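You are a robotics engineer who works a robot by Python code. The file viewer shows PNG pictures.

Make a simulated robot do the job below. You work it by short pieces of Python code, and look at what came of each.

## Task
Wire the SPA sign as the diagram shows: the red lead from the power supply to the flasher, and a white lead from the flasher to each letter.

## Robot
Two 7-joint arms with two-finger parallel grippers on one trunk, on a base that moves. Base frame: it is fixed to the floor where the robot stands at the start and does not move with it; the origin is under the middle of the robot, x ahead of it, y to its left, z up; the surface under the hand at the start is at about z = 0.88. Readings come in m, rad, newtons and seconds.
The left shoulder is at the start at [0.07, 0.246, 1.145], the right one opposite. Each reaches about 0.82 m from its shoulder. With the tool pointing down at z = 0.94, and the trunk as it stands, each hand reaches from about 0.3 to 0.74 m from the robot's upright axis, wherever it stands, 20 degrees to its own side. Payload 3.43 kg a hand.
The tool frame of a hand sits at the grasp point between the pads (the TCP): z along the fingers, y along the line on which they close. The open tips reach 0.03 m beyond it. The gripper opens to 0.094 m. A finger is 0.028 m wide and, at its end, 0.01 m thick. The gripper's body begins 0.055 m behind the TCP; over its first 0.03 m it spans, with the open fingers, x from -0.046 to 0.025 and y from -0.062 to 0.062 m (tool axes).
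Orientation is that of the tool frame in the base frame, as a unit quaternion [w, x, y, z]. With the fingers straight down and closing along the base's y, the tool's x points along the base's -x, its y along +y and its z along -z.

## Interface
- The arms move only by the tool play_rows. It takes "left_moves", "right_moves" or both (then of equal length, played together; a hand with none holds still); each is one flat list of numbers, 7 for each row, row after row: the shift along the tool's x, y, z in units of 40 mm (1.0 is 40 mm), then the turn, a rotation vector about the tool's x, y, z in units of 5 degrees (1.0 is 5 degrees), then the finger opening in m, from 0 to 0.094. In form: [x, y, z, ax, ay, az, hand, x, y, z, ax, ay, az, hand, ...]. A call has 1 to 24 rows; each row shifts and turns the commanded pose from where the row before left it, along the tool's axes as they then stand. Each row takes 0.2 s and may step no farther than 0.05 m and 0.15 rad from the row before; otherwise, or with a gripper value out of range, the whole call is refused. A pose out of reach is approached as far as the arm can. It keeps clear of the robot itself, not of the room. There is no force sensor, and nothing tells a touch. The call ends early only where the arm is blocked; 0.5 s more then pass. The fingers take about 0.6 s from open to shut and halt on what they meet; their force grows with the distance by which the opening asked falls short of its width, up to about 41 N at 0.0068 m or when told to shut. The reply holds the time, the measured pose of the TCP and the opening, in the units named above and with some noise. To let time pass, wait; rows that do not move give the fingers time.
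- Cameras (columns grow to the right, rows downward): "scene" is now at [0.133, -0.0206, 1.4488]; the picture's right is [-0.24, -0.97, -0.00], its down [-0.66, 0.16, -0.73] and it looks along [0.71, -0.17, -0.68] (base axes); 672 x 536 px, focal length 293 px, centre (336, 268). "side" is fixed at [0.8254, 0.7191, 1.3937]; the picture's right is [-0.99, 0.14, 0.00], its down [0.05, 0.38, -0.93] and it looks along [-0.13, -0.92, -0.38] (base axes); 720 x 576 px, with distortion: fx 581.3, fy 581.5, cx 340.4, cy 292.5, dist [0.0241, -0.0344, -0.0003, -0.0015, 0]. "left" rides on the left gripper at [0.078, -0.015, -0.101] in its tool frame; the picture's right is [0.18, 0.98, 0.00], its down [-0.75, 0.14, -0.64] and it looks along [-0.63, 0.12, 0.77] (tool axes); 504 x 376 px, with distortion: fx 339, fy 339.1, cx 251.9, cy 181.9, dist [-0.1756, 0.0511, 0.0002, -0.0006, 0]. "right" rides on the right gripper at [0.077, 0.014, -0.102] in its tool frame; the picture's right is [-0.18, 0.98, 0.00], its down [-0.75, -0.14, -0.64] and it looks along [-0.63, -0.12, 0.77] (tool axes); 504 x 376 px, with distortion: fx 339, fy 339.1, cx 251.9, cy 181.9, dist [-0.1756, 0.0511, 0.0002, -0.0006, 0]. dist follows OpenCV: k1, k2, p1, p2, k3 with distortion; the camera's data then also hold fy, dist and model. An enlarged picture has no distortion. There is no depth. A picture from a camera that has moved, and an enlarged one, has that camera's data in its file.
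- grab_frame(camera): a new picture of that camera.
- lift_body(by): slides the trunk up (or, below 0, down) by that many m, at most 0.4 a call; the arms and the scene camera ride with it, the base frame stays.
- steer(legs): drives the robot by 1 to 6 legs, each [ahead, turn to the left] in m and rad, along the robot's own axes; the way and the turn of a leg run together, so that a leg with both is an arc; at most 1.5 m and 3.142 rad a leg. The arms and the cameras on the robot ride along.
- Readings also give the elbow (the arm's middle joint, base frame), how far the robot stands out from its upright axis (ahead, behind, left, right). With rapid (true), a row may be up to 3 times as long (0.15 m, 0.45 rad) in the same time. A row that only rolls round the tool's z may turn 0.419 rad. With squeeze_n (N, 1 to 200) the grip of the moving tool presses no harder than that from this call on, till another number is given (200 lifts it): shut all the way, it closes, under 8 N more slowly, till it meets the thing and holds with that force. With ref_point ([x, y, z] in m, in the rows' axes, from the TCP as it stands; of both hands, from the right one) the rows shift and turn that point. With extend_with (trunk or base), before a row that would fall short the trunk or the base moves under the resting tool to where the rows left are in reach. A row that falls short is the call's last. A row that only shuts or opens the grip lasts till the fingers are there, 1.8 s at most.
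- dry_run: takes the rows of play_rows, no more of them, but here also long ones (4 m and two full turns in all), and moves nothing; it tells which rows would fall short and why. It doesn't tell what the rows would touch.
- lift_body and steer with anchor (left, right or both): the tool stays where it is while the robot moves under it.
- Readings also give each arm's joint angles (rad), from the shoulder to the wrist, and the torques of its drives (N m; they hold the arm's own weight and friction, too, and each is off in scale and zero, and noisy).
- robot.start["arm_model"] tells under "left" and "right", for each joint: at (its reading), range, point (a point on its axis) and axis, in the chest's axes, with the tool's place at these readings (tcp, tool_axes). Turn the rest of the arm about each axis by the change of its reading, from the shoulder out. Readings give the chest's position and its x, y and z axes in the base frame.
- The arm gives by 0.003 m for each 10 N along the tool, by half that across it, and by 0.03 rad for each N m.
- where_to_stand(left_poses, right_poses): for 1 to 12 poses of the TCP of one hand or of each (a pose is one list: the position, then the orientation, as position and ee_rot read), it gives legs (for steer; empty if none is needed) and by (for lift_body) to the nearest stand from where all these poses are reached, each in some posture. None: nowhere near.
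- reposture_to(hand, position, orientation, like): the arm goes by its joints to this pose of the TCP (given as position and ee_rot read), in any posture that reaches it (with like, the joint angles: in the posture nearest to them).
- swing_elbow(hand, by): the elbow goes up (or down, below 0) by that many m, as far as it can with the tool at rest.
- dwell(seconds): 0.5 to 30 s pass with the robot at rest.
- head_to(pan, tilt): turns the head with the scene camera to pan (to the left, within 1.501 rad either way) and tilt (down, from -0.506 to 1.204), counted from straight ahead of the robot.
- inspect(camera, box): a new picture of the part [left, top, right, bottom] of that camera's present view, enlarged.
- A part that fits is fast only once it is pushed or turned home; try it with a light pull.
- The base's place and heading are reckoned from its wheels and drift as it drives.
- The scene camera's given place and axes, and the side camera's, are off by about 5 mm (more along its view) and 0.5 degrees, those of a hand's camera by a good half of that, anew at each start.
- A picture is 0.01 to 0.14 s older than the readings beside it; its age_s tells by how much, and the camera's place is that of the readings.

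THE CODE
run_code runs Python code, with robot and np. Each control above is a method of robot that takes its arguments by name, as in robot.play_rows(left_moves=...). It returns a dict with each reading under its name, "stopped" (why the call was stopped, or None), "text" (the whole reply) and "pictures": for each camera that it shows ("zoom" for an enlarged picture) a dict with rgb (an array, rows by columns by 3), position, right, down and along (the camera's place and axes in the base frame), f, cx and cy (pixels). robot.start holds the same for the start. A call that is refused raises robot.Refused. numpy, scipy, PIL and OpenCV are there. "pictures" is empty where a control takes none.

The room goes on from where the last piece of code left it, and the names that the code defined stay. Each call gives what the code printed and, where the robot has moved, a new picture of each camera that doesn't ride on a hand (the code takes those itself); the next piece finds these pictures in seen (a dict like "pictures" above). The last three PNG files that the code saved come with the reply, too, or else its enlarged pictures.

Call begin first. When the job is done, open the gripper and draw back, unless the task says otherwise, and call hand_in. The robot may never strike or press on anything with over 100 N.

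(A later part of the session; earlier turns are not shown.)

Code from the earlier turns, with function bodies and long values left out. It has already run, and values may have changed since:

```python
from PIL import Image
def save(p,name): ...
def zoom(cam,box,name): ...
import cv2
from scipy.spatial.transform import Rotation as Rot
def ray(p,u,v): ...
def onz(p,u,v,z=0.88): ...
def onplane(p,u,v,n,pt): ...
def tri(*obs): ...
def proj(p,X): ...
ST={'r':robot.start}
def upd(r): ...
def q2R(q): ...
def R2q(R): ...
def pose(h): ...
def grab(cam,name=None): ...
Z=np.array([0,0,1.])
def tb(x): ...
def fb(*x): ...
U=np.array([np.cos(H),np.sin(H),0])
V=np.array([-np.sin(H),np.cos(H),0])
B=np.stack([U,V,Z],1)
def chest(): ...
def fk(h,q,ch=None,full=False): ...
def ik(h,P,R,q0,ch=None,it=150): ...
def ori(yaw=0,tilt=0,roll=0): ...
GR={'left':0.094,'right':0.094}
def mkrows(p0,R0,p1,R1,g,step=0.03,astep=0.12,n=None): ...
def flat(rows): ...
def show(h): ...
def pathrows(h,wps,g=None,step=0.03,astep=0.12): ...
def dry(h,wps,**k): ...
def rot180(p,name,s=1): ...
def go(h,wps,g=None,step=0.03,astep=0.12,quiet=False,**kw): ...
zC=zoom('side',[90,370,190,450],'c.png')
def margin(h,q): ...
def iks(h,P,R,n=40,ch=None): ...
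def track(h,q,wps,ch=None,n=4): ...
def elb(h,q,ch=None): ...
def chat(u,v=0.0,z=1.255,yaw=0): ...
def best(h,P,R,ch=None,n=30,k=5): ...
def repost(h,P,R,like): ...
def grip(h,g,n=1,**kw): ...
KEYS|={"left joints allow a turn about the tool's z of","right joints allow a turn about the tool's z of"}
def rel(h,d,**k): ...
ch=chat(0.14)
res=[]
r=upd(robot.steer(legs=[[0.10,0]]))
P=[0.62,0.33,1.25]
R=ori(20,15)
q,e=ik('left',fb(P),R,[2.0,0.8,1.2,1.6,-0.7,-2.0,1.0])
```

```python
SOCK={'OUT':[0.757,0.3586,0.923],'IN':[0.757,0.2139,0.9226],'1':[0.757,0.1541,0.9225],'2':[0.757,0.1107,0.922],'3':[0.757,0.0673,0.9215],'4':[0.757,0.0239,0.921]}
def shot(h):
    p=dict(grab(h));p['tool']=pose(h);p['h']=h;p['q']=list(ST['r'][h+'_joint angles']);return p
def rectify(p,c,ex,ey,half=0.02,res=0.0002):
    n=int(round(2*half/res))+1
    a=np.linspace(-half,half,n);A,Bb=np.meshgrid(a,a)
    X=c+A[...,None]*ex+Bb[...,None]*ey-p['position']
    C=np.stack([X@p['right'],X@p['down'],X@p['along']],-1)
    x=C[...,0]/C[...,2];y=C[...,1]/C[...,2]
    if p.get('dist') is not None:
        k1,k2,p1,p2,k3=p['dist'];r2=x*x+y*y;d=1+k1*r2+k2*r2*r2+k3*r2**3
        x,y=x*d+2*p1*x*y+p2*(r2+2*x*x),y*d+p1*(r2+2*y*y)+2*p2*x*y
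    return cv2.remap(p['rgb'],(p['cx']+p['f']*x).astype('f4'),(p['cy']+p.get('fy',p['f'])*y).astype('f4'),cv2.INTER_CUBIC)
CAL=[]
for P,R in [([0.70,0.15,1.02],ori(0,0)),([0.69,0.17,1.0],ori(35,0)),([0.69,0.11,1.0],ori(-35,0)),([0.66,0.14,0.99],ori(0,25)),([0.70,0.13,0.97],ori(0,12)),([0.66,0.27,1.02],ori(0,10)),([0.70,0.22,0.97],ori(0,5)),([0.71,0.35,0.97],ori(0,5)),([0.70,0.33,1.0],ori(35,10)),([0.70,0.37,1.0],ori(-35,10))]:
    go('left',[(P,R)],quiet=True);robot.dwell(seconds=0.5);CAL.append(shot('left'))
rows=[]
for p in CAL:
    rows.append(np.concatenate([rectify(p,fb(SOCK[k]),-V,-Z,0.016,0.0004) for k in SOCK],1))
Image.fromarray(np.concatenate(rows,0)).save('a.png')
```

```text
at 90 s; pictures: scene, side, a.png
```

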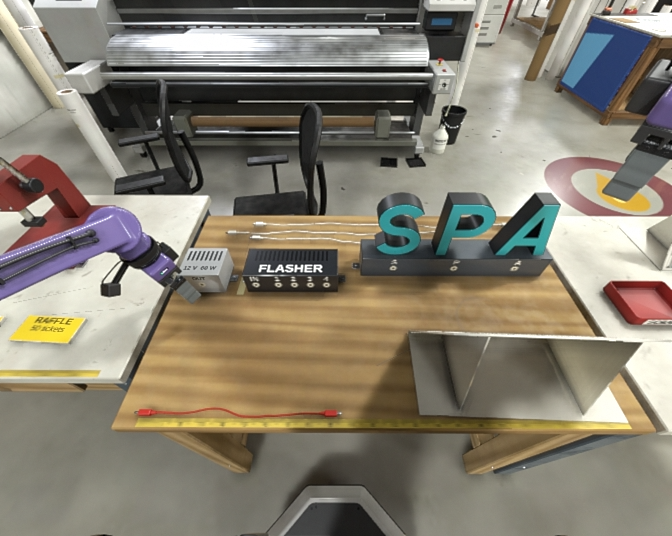

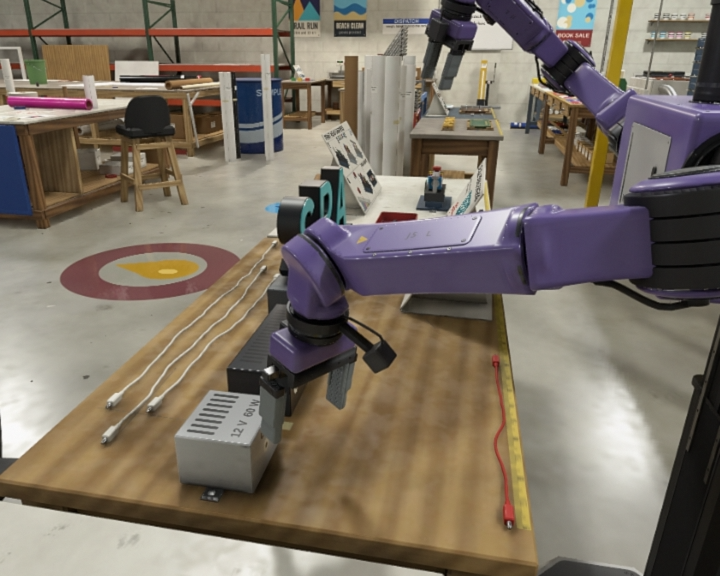

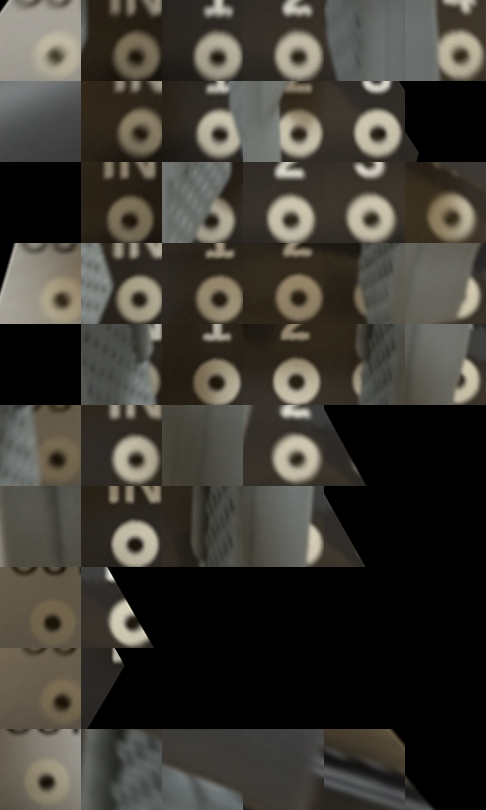

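```python
from scipy.optimize import least_squares
def findsock(p,c,ring=True,half=0.02,res=0.0002):
    im=rectify(p,c,-V,-Z,half,res).astype('f4').mean(2)
    rr=0.012 if ring else 0.007
    n=int(rr/res);a=np.arange(-n,n+1)*res;r=np.hypot(*np.meshgrid(a,a))
    T=((r>0.003)&(r<0.0095)).astype('f4');T=cv2.GaussianBlur(T,(0,0),3)
    M=cv2.matchTemplate(im,T,cv2.TM_CCOEFF_NORMED);M=np.nan_to_num(M)
    iy,ix=np.unravel_index(M.argmax(),M.shape)
    X=c+(-V)*((ix+n)*res-half)+(-Z)*((iy+n)*res-half)
    return X,M.max()
for k in SOCK: SOCK[k]=np.array(SOCK[k])+[0,-0.006,-0.007]
good={0:'OUT IN 1 2 4',1:'IN 3',2:'IN 2 3 4',3:'OUT IN 1 2',4:'1 2',5:'OUT IN 2',6:'IN',7:'OUT',8:'OUT',9:'OUT'}
OBS=[]
for i,ks in good.items():
    for k in ks.split():
        X,s=findsock(CAL[i],fb(SOCK[k]),k!='OUT');OBS.append((CAL[i],k,proj(CAL[i],X)));print(i,k,tb(X),round(s,2))
def camrel(p):
    P,R=p['tool'];C=np.stack([p['right'],p['down'],p['along']],1);return R.T@(p['position']-P),R.T@C
for p in CAL[:3]: print(camrel(p)[0],Rot.from_matrix(camrel(p)[1]).as_rotvec())
CORR={'left':np.zeros(6),'right':np.zeros(6)}
def fix(p,c=None):
    c=CORR[p['h']] if c is None else c
    P,R=p['tool'];q=dict(p);C=np.stack([p['right'],p['down'],p['along']],1)
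    C=R@Rot.from_rotvec(c[3:]).as_matrix()@R.T@C
    q['position']=p['position']+R@c[:3];q['right'],q['down'],q['along']=C.T
    return q
def fitcal(OBS,keys,x0):
    def f(x):
        r=[]
        for p,k,uv in OBS:
            i=keys.index(k);pp=fix(p,x[:6]);X=fb(x[6+3*i:9+3*i])
            r+=list((proj(pp,X)-uv)*np.linalg.norm(X-pp['position'])/339/0.0005)
        return np.r_[r,x[:3]/0.003,x[3:6]/0.005]
    s=least_squares(f,np.r_[np.zeros(6),np.concatenate(x0)],x_scale=0.001)
    sd=np.sqrt(np.diag(np.linalg.inv(s.jac.T@s.jac)))
    print('corr',s.x[:6],'sd',sd[:6]);print('rms mm',np.sqrt(np.mean(s.fun[:-6]**2))*0.5)
    for i,k in enumerate(keys): print(k,s.x[6+3*i:9+3*i],sd[6+3*i:9+3*i])
    return s
keys=list(SOCK);s=fitcal(OBS,keys,[SOCK[k] for k in keys]);print((s.fun[:-6].reshape(-1,2)*0.5).round(1).tolist())
```

```text
0 OUT [0.757  0.3524 0.9166] 0.95
0 IN [0.757  0.2079 0.9164] 0.97
0 1 [0.757  0.1479 0.9161] 0.97
0 2 [0.757  0.1047 0.9158] 0.98
0 4 [0.757  0.0181 0.9152] 0.9
1 IN [0.757  0.2061 0.9182] 0.97
1 3 [0.757  0.0619 0.9167] 0.98
2 IN [0.757  0.2105 0.9156] 0.98
2 2 [0.757  0.1077 0.9152] 0.99
2 3 [0.757  0.0647 0.9151] 0.98
2 4 [0.757  0.0213 0.9148] 0.94
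3 OUT [0.757  0.35   0.9162] 0.95
3 IN [0.757  0.2065 0.9162] 0.97
3 1 [0.757  0.1471 0.9161] 0.99
3 2 [0.757  0.1045 0.9162] 0.98
4 1 [0.757  0.1481 0.9151] 0.95
4 2 [0.757  0.1055 0.915 ] 0.98
5 OUT [0.757  0.3518 0.9172] 0.97
5 IN [0.757  0.2081 0.917 ] 0.98
5 2 [0.757  0.1055 0.9168] 0.99
6 IN [0.757  0.2083 0.9154] 0.99
7 OUT [0.757  0.3538 0.9168] 0.98
8 OUT [0.757  0.3498 0.9174] 0.97
9 OUT [0.757  0.3562 0.9178] 0.95
[ 0.0775 -0.0161 -0.1028] [-0.5812 -0.482   1.3251]
[ 0.0756 -0.0149 -0.1017] [-0.5797 -0.4831  1.3268]
[ 0.0761 -0.0146 -0.1004] [-0.58   -0.4813  1.326 ]
corr [-0.0046  0.0001 -0.0042 -0.0039  0.0039  0.0005] sd [0.0007 0.0007 0.001  0.0023 0.0033 0.0019]
rms mm 0.3365956292586919
OUT [0.7616 0.3541 0.9199] [0.0005 0.0005 0.0011]
IN [0.7606 0.2088 0.9203] [0.0006 0.0005 0.0011]
1 [0.7608 0.1486 0.9196] [0.0013 0.0005 0.0013]
2 [0.7605 0.1058 0.9197] [0.0008 0.0005 0.0011]
3 [0.7553 0.0664 0.9266] [0.0039 0.0021 0.006 ]
4 [0.7656 0.0149 0.911 ] [0.0053 0.0048 0.0081]
[[-0.3, -0.2], [0.2, -0.2], [-0.1, -0.2], [0.3, -0.0], [0.2, 0.2], [-0.5, -0.6], [0.1, -0.3], [0.0, 0.1], [-0.3, 0.3], [0.3, 0.2], [-0.2, -0.1], [-0.1, -0.2], [0.7, 0.1], [0.4, -0.2], [0.6, -0.2], [-0.3, 0.3], [-0.4, 0.4], [0.5, -0.2], [0.1, -0.1], [-0.1, -0.3], [-0.2, 0.5], [-0.5, -0.1], [0.0, 1.1], [-0.3, -0.2]]
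at 90 s; pictures: none, as the robot has not moved
```

```python
CORR['left']=s.x[:6].copy()
go('left',[([0.62,0.37,1.05],ori(0,10)),([0.448,0.385,1.0],ori(90))],g=0.05)
ps=[]
for i in range(6):
    upd(robot.dwell(seconds=0.5));p=shot('left');ps.append(p)
    print(tb(p['tool'][0]),tb(p['position']),p['along'],tb(fk('left',p['q'])[0]))
save(p,'a.png')
```

```text
left uvz [0.4471 0.382  0.9978] z-axis [ 0.0067  0.0026 -1.    ] y-axis [-1.     -0.0058 -0.0067] w 0.0499 
   q [1.962, 1.929, 0.99, 2.414, -1.237, -1.85, 2.695] elbow [0.142  0.5259 1.2105] stop None
[0.4471 0.3824 0.9977] [0.46   0.3042 1.0988] [ 0.1006  0.6358 -0.7653] [0.4464 0.3824 0.9995]
[0.4473 0.3823 0.9977] [0.4602 0.3041 1.0987] [ 0.1007  0.6358 -0.7652] [0.4464 0.3825 0.9995]
[0.4473 0.3823 0.9977] [0.4602 0.304  1.0987] [ 0.1008  0.6358 -0.7652] [0.4465 0.3824 0.9995]
[0.4473 0.3823 0.9977] [0.4602 0.304  1.0987] [ 0.1008  0.6358 -0.7652] [0.4465 0.3824 0.9995]
[0.4473 0.3823 0.9977] [0.4602 0.304  1.0987] [ 0.1007  0.6358 -0.7652] [0.4465 0.3824 0.9995]
[0.4473 0.3823 0.9977] [0.4602 0.304  1.0987] [ 0.1007  0.6358 -0.7653] [0.4465 0.3824 0.9995]
at 97 s; pictures: scene, side, a.png
```

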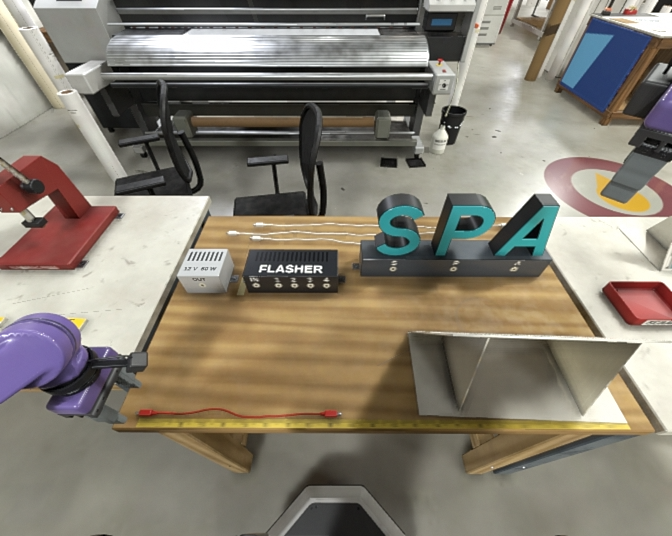

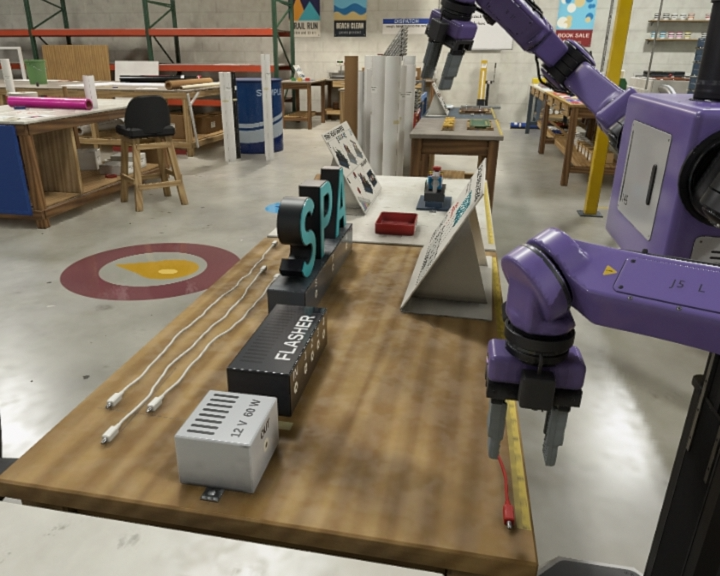

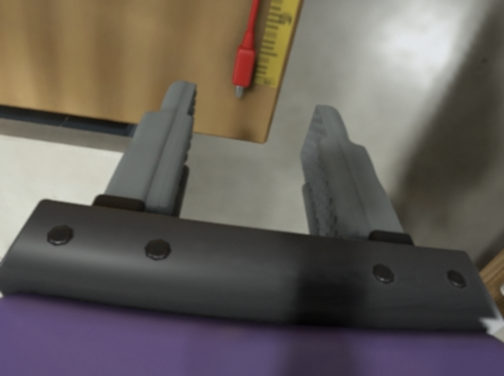

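```python
rels=[camrel(p) for p in CAL+ps[:1]]
print(np.mean([r[0] for r in rels],0),np.std([r[0] for r in rels],0))
A0=ps[-1]
go('left',[([0.46,0.34,0.96],ori(90,25))],quiet=True);robot.dwell(seconds=0.5);A1=shot('left')
go('left',[([0.45,0.40,0.95],ori(90,0))],quiet=True);robot.dwell(seconds=0.5);A2=shot('left')
from PIL import ImageDraw
def ortho(p,c,half=0.04,res=0.0002,ex=None,ey=None,grid=0.01):
    ex=-V if ex is None else ex;ey=-U if ey is None else ey
    pp=fix(p) if 'h' in p else p
    im=Image.fromarray(rectify(pp,fb(c),ex,ey,half,res));d=ImageDraw.Draw(im);n=im.width
    if grid:
        for i in range(-int(half/grid),int(half/grid)+1):
            for j in range(-int(half/grid),int(half/grid)+1):
                x=(half+i*grid)/res;y=(half+j*grid)/res;k=4 if i==0 and j==0 else 1
                d.line([x-k,y,x+k,y],fill=(0,255,255));d.line([x,y-k,x,y+k],fill=(0,255,255))
    return np.array(im)
def strip(ims,name): Image.fromarray(np.concatenate(ims,1)).save(name)
strip([ortho(p,[0.445,0.38,0.885]) for p in (A0,A1,A2)],'a.png')
```

```text
[ 0.077  -0.015  -0.1014] [0.0011 0.001  0.0008]
NOTE ['left hand out of reach, approached as far as the arm can: row 3 (row 3: joint 7 at its end (1 is at the shoulder); short by 0.012 m and 0.105 rad)']
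STOPPED None
at 100 s; pictures: scene, side, a.png
```

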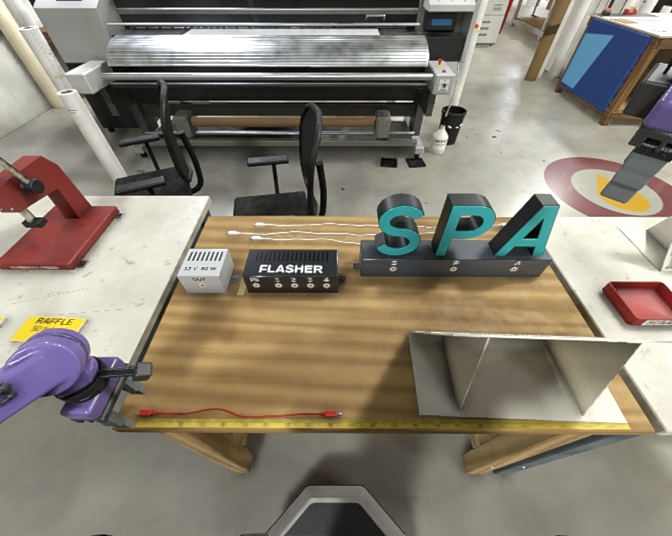

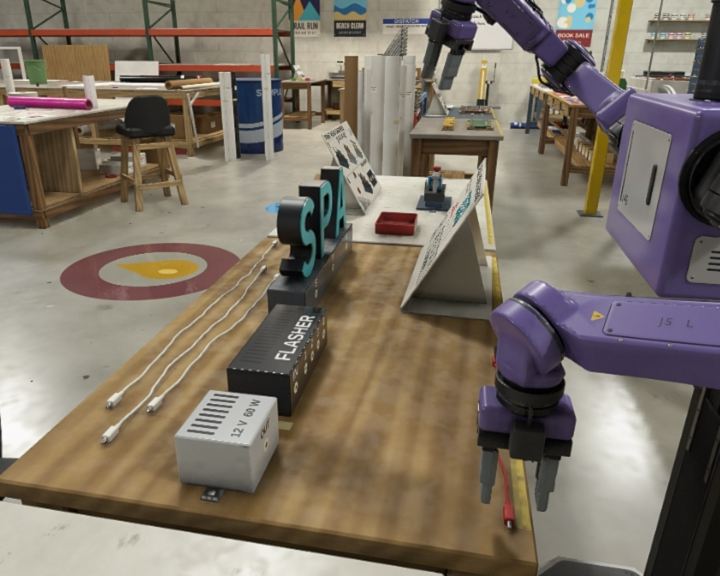

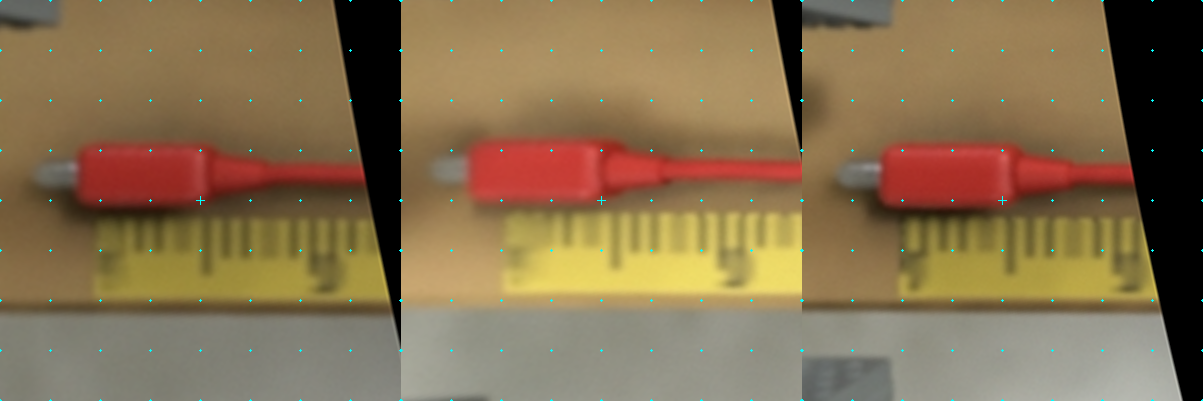

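```python
def o2(p,c,x,y,half=0.04,res=0.0002):
    X=fb(c)+(-V)*(x*res-half)+(-U)*(y*res-half);pp=fix(p) if 'h' in p else p
    return (pp,*proj(pp,X))
c=[0.445,0.38,0.885]
for n,pts in dict(tape=[(95,219),(102,212),(97,218)],tip=[(36,174),(33,170),(38,174)],fronttop=[(78,175),(69,170),(79,175)]).items():
    x,e=tri(*[o2(p,c,*uv) for p,uv in zip((A0,A1,A2),pts)]);print(n,tb(x),e)
print('white body',tb(onz(zC,432,252,0.9)),tb(onz(zC,487,200,0.9)),'pin',tb(onz(zC,440,279,0.894)),tb(onz(zC,412,302,0.894)))
def force(h,dt):
    p,r,pts,axs=fk(h,ST['r'][h+'_joint angles'],None,True)
    J=np.cross(axs,p-pts)
    return B.T@np.linalg.lstsq(J,-dt,rcond=None)[0]
def tq(h): return np.array(ST['r'][h+'_joint torques'])
go('left',[([0.4503,0.383,0.93],ori(90,0))],g=0.034,step=0.01)
go('left',[([0.4503,0.383,0.919],ori(90,0))],step=0.004)
t0=tq('left')
for i in range(4):
    upd(robot.play_rows(left_moves=[0,0,0.0015/0.04,0,0,0,0.034]));print(tb(pose('left')[0]),force('left',tq('left')-t0))
z=zoom('side',[460,460,570,550],'a.png');p=shot('left');save(p,'b.png')
```

```text
tape [0.4413 0.4025 0.8811] [0.0004 0.0008 0.0004]
tip [0.4506 0.4116 0.887 ] [0.0004 0.0006 0.0003]
fronttop [0.4507 0.402  0.8902] [0.0005 0.0008 0.0003]
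white body [0.9702 0.2707 0.9   ] [0.9685 0.2499 0.9   ] pin [0.9688 0.2714 0.894 ] [0.9703 0.2804 0.894 ]
left uvz [0.4504 0.383  0.9291] z-axis [-0.0021  0.0039 -1.    ] y-axis [-1.     -0.0002  0.0021] w 0.0339 
   q [1.897, 1.824, 0.81, 2.311, -1.485, -1.557, 2.601] elbow [0.168  0.5336 1.2209] stop None
left uvz [0.4506 0.3827 0.9194] z-axis [-0.0021  0.0039 -1.    ] y-axis [-1.     -0.0002  0.0021] w 0.0339 
   q [1.89, 1.803, 0.782, 2.293, -1.517, -1.513, 2.592] elbow [0.1712 0.53   1.219 ] stop None
[0.4508 0.382  0.9182] [-0.0002  0.1557 -0.3109]
[0.4516 0.3827 0.9163] [ 0.0993  0.0335 -0.6303]
[0.4507 0.384  0.9143] [ 0.9497 -0.0687 -1.9099]
[0.4519 0.3838 0.9135] [ 0.4785 -0.0566 -0.9426]
at 105 s; pictures: scene, side, a.png, b.png
```

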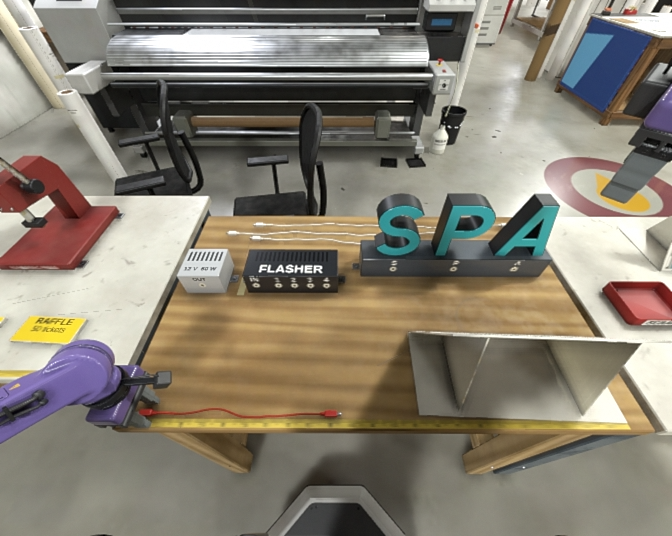

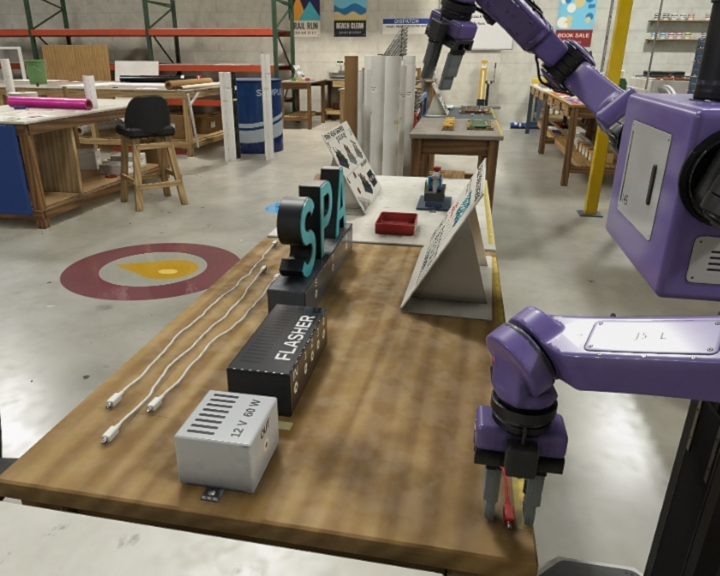

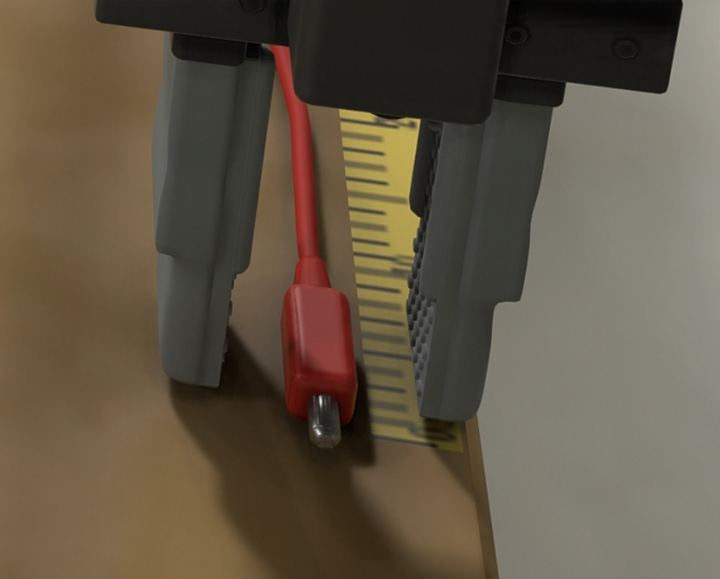

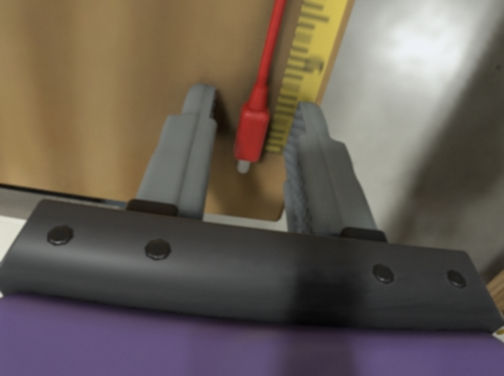

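```python
def tstep(h,d,g=None,n=1,**kw):
    g=GR[h] if g is None else g
    return upd(robot.play_rows(**{h+'_moves':([float(x)/0.04/n for x in d]+[0,0,0,g])*n},**kw))
for i in range(4):
    tstep('left',[0,0,0.0012]);F=force('left',tq('left')-t0);print(tb(pose('left')[0]),F)
    if F[2]>2.5:break
z=zoom('side',[460,460,570,550],'a.png')
```

```text
[0.4511 0.383  0.9123] [ 0.2289 -0.1084 -0.866 ]
[0.451  0.3833 0.9108] [ 3.214  -0.5065 -4.6408]
[0.4501 0.3836 0.9099] [ 1.8839 -1.8764 -2.1   ]
[0.4501 0.3836 0.9099] [ 0.7457  0.2211 -0.1698]
at 106 s; pictures: scene, side, a.png
```

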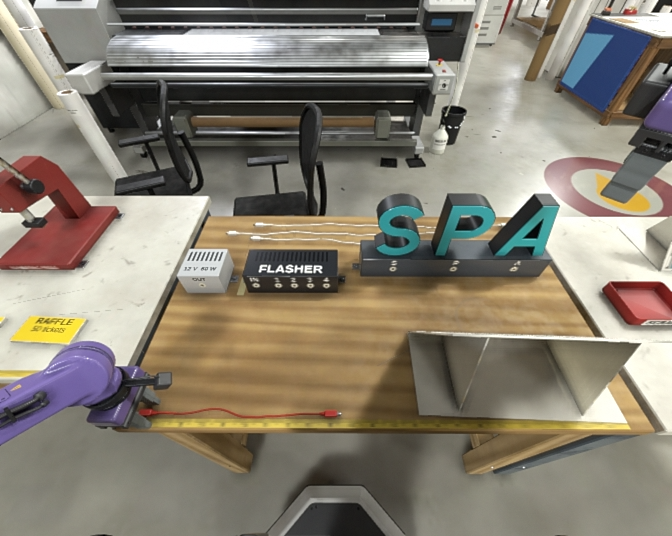

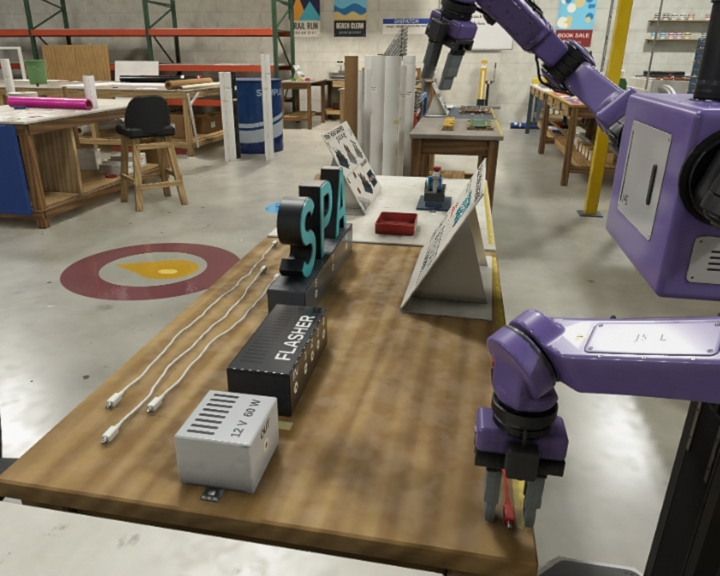

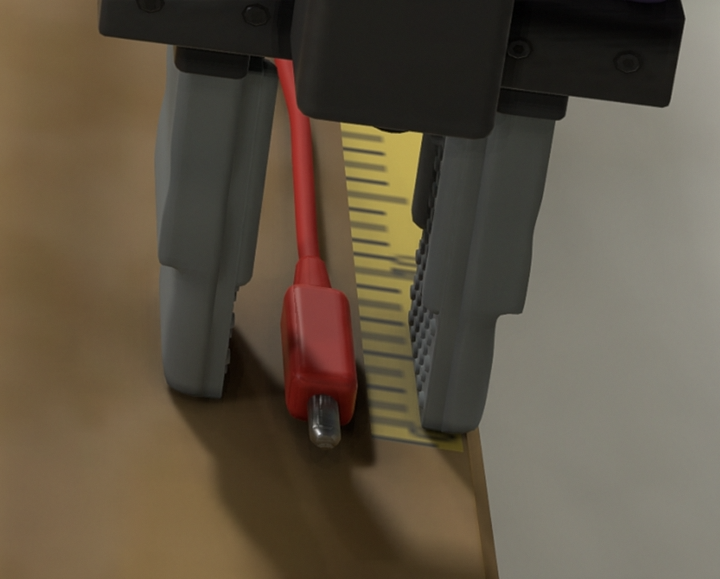

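```python
ZT=0.880
tstep('left',[0,0,-0.003]);tstep('left',[0.0015,0,0]);show('left')
grip('left',0.016);grip('left',0.0)
z=zoom('side',[460,460,570,550],'a.png')
rel('left',[0.03,0,0.05],step=0.01)
p=shot('left');z=robot.inspect(camera='left',box=[190,70,310,200])['pictures']['zoom'];save(z,'b.png')
```

```text
left uvz [0.4498 0.3819 0.9106] z-axis [-0.0005  0.0028 -1.    ] y-axis [-1.     -0.0002  0.0005] w 0.0339 
   q [1.883, 1.785, 0.757, 2.281, -1.545, -1.475, 2.59] elbow [0.1754 0.5349 1.216 ] stop None
left width 0.016 None
left width 0.0106 None
left uvz [0.4801 0.3823 0.9613] z-axis [-0.0005  0.0028 -1.    ] y-axis [-1.     -0.0002  0.0005] w 0.0106 
   q [1.948, 1.742, 0.88, 2.267, -1.339, -1.641, 2.639] elbow [0.1883 0.5358 1.2294] stop None
at 110 s; pictures: scene, side, a.png, b.png
```

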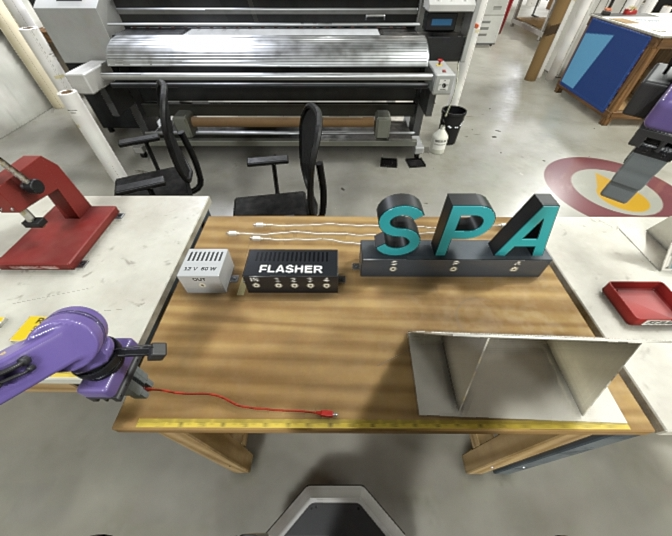

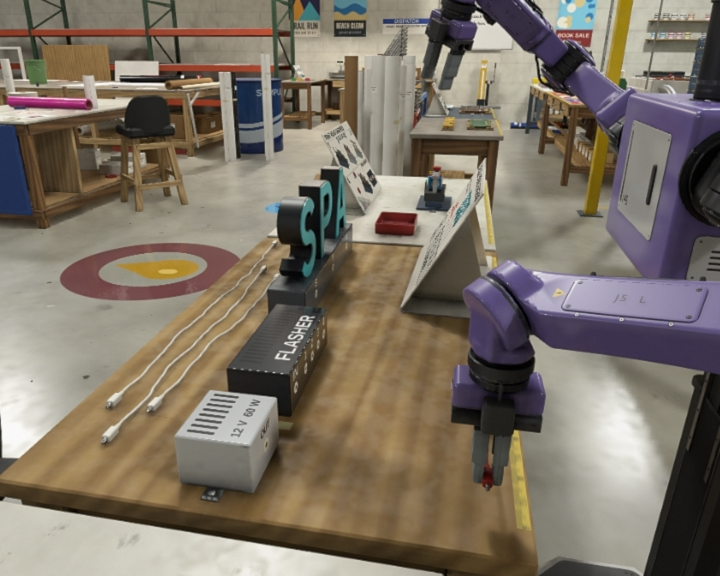

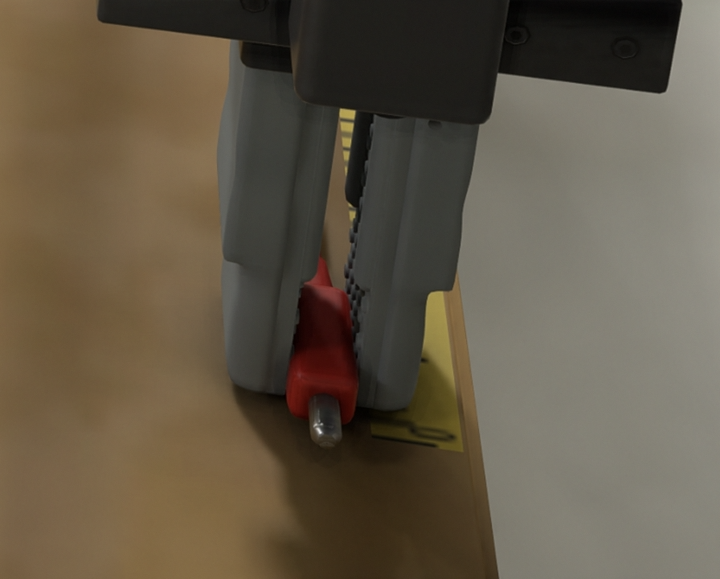

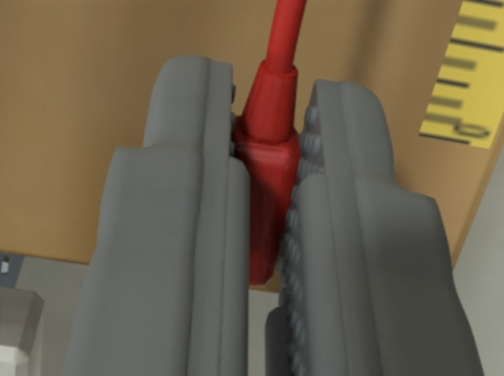

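```python
SOCK={'OUT':np.array([0.761,0.354,0.920]),'IN':np.array([0.7607,0.2088,0.920]),'1':np.array([0.7606,0.1487,0.920]),'2':np.array([0.7605,0.1057,0.920]),'3':np.array([0.7604,0.0627,0.920])}
RELC={'left':(np.mean([r[0] for r in rels],0),Rot.from_matrix([r[1] for r in rels]).mean().as_matrix())}
def camtool(p):
    t,C=RELC[p['h']];R=np.stack([p['right'],p['down'],p['along']],1)@C.T
    return p['position']-R@t,R
go('left',[([0.60,0.39,0.965],ori(60)),([0.70,0.354,0.955],ori(0))],step=0.015,astep=0.08)
go('left',[([0.721,0.354,0.9447],ori(0))],step=0.008)
p=shot('left');print(tb(camtool(p)[0]))
def zat(cam,X,w,name=None,ref=None):
    ref=ref or grab(cam)
    u,v=proj(ref,fb(X));hh=w*ref['rgb'].shape[0]/ref['rgb'].shape[1]
    Hh,W=ref['rgb'].shape[:2]
    u=min(max(u,w/2),W-w/2);v=min(max(v,hh/2),Hh-hh/2)
    r=robot.inspect(camera=cam,box=[int(u-w/2),int(v-hh/2),int(u+w/2),int(v+hh/2)]);z=dict(r['pictures']['zoom'])
    if cam in('left','right'): z['h']=cam;z['tool']=pose(cam)
    if name: save(z,name)
    return z
zs=zat('side',[0.75,0.354,0.92],100,'a.png')
zh=zat('scene',[0.75,0.354,0.92],100,'b.png')
zl=zat('left',[0.74,0.354,0.92],120,'c.png')
```

```text
left uvz [0.7011 0.3541 0.9551] z-axis [ 0.003  -0.0056 -1.    ] y-axis [-0.0076  1.     -0.0056] w 0.0106 
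   q [1.716, 0.925, 1.054, 1.412, -1.009, -1.403, 0.843] elbow [0.4051 0.4616 1.2667] stop None
left uvz [0.7203 0.3538 0.9445] z-axis [ 0.0013  0.0043 -1.    ] y-axis [0.0026 1.     0.0043] w 0.0106 
   q [1.67, 0.841, 1.059, 1.283, -0.981, -1.388, 0.782] elbow [0.422  0.4467 1.2576] stop None
[0.7211 0.3537 0.9447]
at 117 s; pictures: scene, side, a.png, b.png, c.png
```

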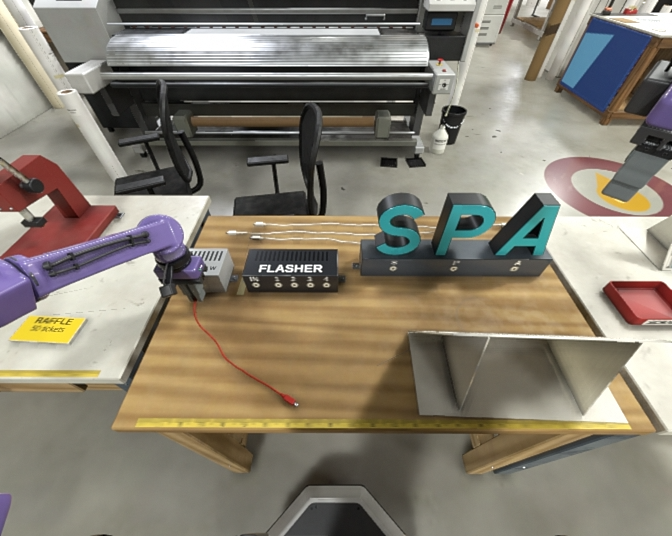

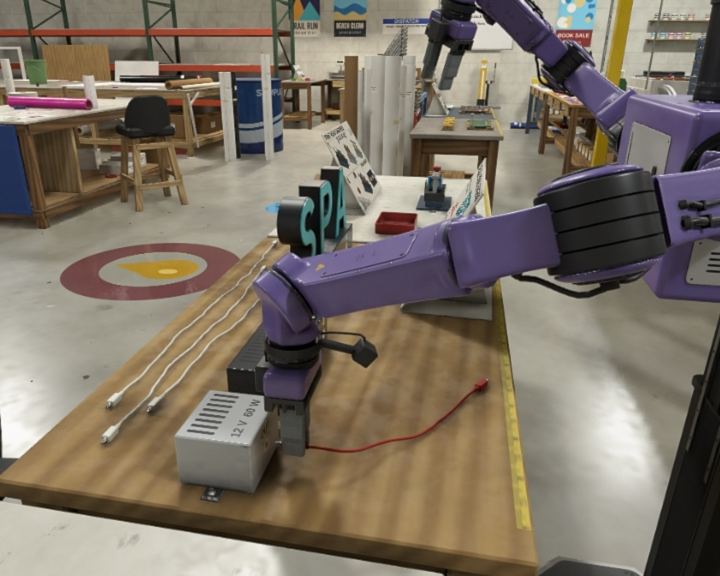

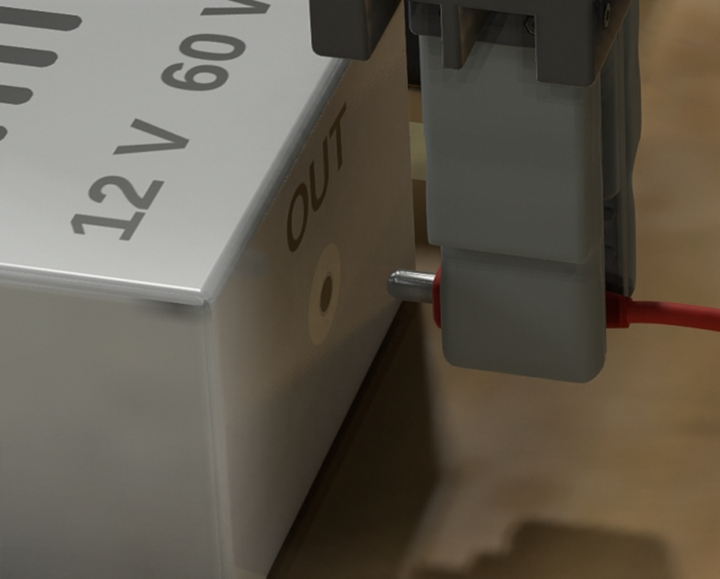

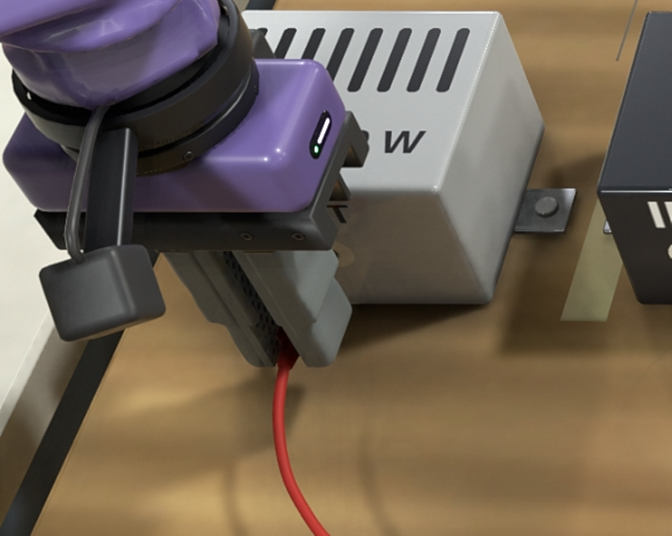

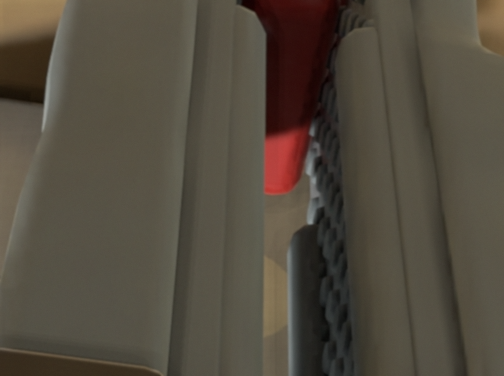

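```python
OBST={'easel':([0.478,-0.60,1.143],[0.485,-0.18,1.143]),'letters':([0.85,-0.56,1.12],[0.85,-0.12,1.12])}
def segd(a,b,c,d):
    t=np.linspace(0,1,25)[:,None];A=a+(b-a)*t;C=np.array(c)+(np.array(d)-c)*t
    return np.linalg.norm(A[:,None]-C[None],axis=2).min()
def clear(h,q,ch=None):
    P,R,pts,ax=fk(h,q,ch,True);pts=[tb(x) for x in pts];P=tb(P);cam=P+B.T@R@np.array([0.085,0,-0.11])
    segs=[(pts[1],pts[3]),(pts[3],pts[5]),(pts[5],P-B.T@R[:,2]*0.06),(cam,cam)]
    return {k:round(min(segd(a,b,*o) for a,b in segs),3) for k,o in OBST.items()}
def plan(h,wps,ch=None,q=None):
    qs,e=track(h,np.array(ST['r'][h+'_joint angles']) if q is None else q,wps,ch,n=4)
    cl=[clear(h,x,ch) for x in qs]
    print('err',round(e,4),'margin',round(min(margin(h,x).min() for x in qs),2),'clear',{k:min(c[k] for c in cl) for k in OBST},'end q',qs[-1].round(2),'elbow',elb(h,qs[-1],ch).round(2))
    return qs[-1]
W=[([0.62,-0.1,1.25],ori(75,10,-15)),([0.70,0.12,1.10],ori(80,25,-8))]
plan('right',W);dry('right',W)
go('right',W,g=0.094)
print(clear('right',ST['r']['right_joint angles']))
pr=shot('right');save(pr,'a.png')
zr=zat('right',[0.755,0.354,0.918],84,'b.png')
```

```text
err 0.0001 margin 0.28 clear {'easel': np.float64(0.053), 'letters': np.float64(0.221)} end q [ 1.34  0.05  1.94  1.25 -1.42 -1.64  0.18] elbow [ 0.49 -0.23  1.2 ]
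every row is in reach
right uvz [0.7004 0.1213 1.1008] z-axis [ 0.1981  0.3917 -0.8985] y-axis [-0.9749  0.1735 -0.1393] w 0.0941 
   q [1.504, 0.093, 1.705, 1.25, -1.281, -1.44, 0.136] elbow [ 0.4983 -0.2432  1.2392] stop None
{'easel': np.float64(0.099), 'letters': np.float64(0.222)}
at 121 s; pictures: scene, side, a.png, b.png
```

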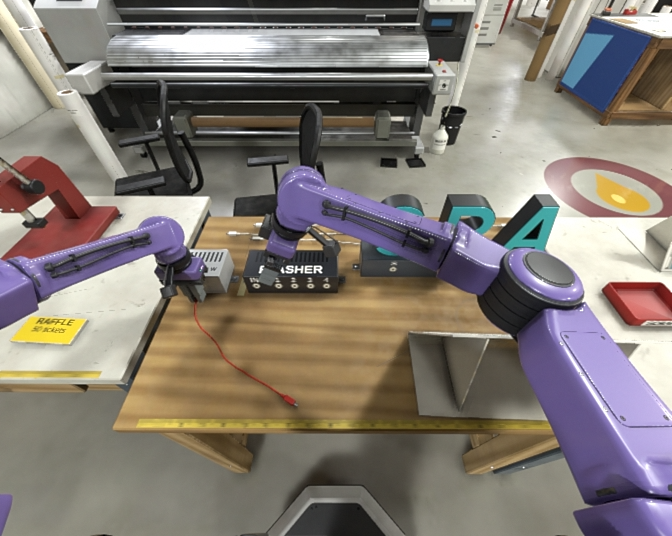

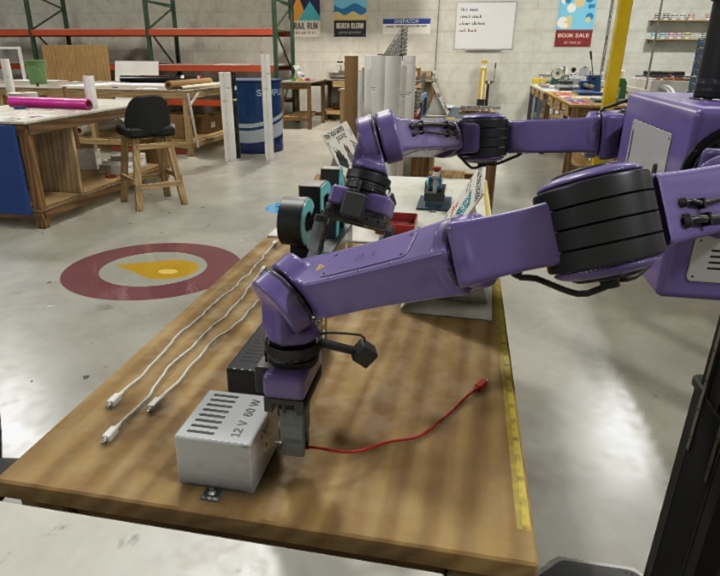

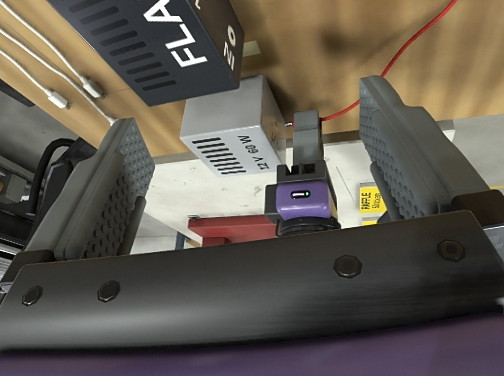

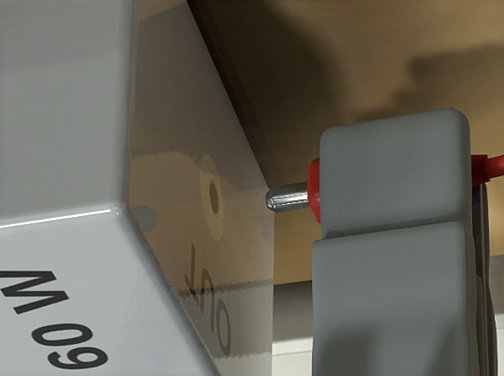

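```python
hole,e1=tri((zs,326,293),(zr,214,198));tip,e2=tri((zs,388,284),(zr,266,201));base,e3=tri((zs,437,289),(zr,312,195))
print(tb(hole),tb(tip),tb(base),e1,e2,e3)
print('hole-tip',tb(hole-tip),'axis',tb(tip-base)/np.linalg.norm(tip-base))
r=upd(robot.swing_elbow(hand='right',by=0.10));show('right');print(clear('right',ST['r']['right_joint angles']))
```

```text
[0.7605 0.3515 0.9185] [0.7489 0.3507 0.9217] [0.7394 0.3509 0.9219] [0.0021 0.0021] [0.0022 0.0022] [0.002 0.002]
hole-tip [ 0.0116  0.0007 -0.0032] axis [ 0.9996 -0.0127 -0.025 ]
right uvz [0.7011 0.1206 1.0997] z-axis [ 0.1978  0.3943 -0.8975] y-axis [-0.9758  0.1659 -0.1422] w 0.0941 
   q [1.868, 0.052, 1.21, 1.248, -0.881, -1.051, -0.059] elbow [ 0.488  -0.2345  1.3277] stop None
{'easel': np.float64(0.18), 'letters': np.float64(0.22)}
at 123 s; pictures: scene, side
```

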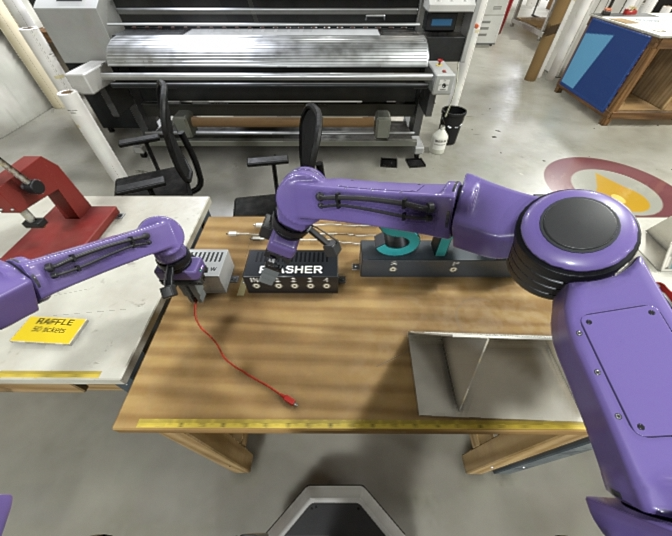

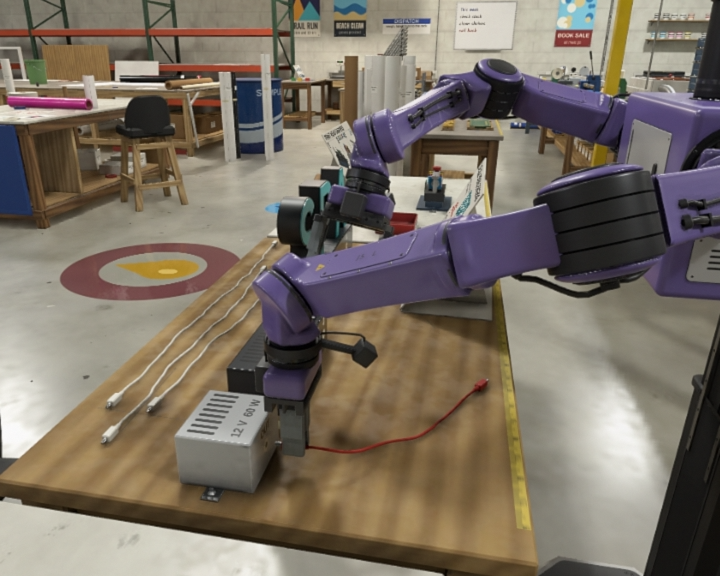

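```python
def bstep(h,d,n=1,**kw):
    return tstep(h,pose(h)[1].T@fb(d),n=n,**kw)
bstep('left',[0.0086,0.0007,-0.0032],n=2);upd(robot.dwell(seconds=0.5));show('left')
def two(X,ws=90,wr=84):
    zs=zat('side',X,ws,'a.png');zr=zat('right',X,wr,'b.png');return zs,zr
zs,zr=two([0.755,0.354,0.918])
```

```text
left uvz [0.7294 0.3545 0.9408] z-axis [ 0.0016  0.0023 -1.    ] y-axis [0.0026 1.     0.0023] w 0.0106 
   q [1.637, 0.81, 1.08, 1.222, -0.974, -1.386, 0.756] elbow [0.4272 0.4365 1.2583] stop None
at 124 s; pictures: scene, side, a.png, b.png
```

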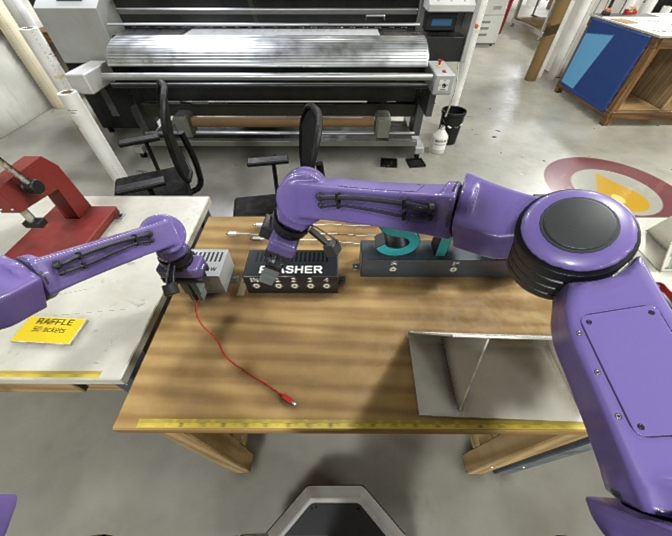

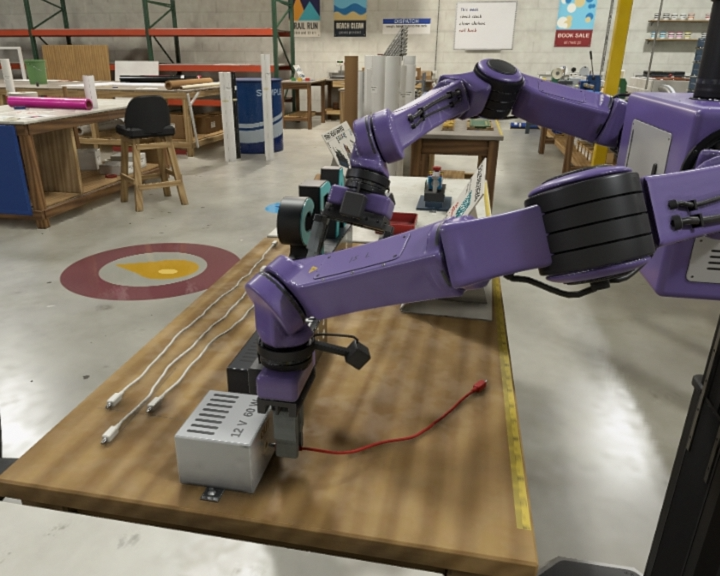

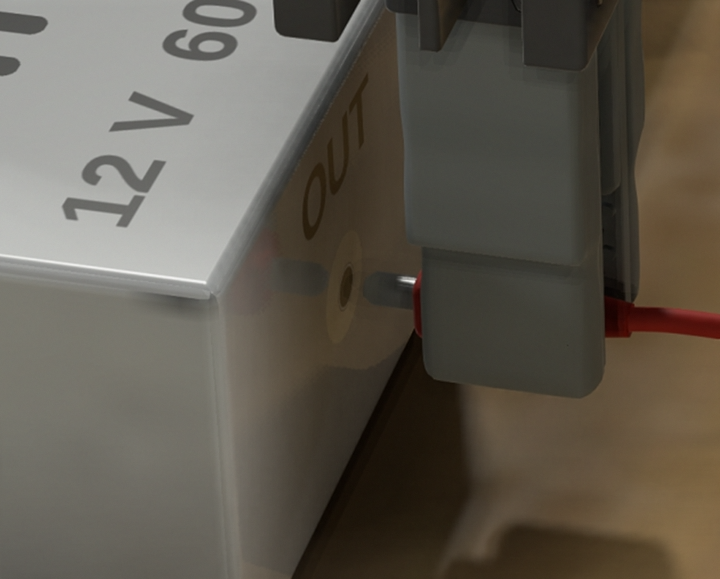

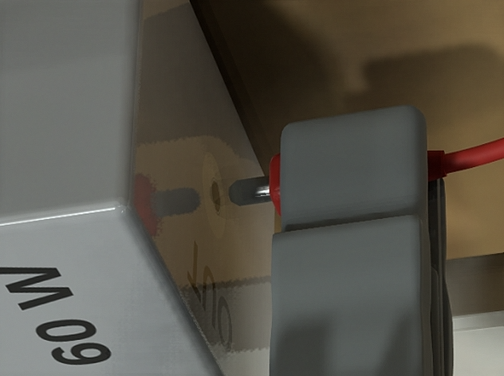

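```python
def push(h,total,step=0.002,fmax=15,d=(1,0,0)):
    t0=tq(h);p0=tb(pose(h)[0]);s=0;d=np.array(d,float)
    while s<total-1e-6:
        bstep(h,d*step);s+=step
        F=force(h,tq(h)-t0);print(round(s*1000,1),((tb(pose(h)[0])-p0)*1000).round(1),F.round(1))
        if -F@d>fmax:break
    return s
push('left',0.014,0.002)
zs,zr=two([0.755,0.354,0.918])
```

```text
2.0 [ 2.  -0.   0.7] [-1.7  0.4  1.2]
4.0 [3.4 0.2 1. ] [-1.8  0.1  1.2]
6.0 [4.7 0.5 0.7] [-5.5 -0.3  0.5]
8.0 [ 7.  -0.3  0.2] [-5.9 -0.7 -0.7]
10.0 [6.3 2.2 1.7] [-9.4 -0.3  1.5]
12.0 [7.1 0.8 0.6] [-7.7 -2.2 -3.3]
14.0 [8.4 0.5 1.1] [-13.4  -1.6  -0.4]
at 128 s; pictures: scene, side, a.png, b.png
```

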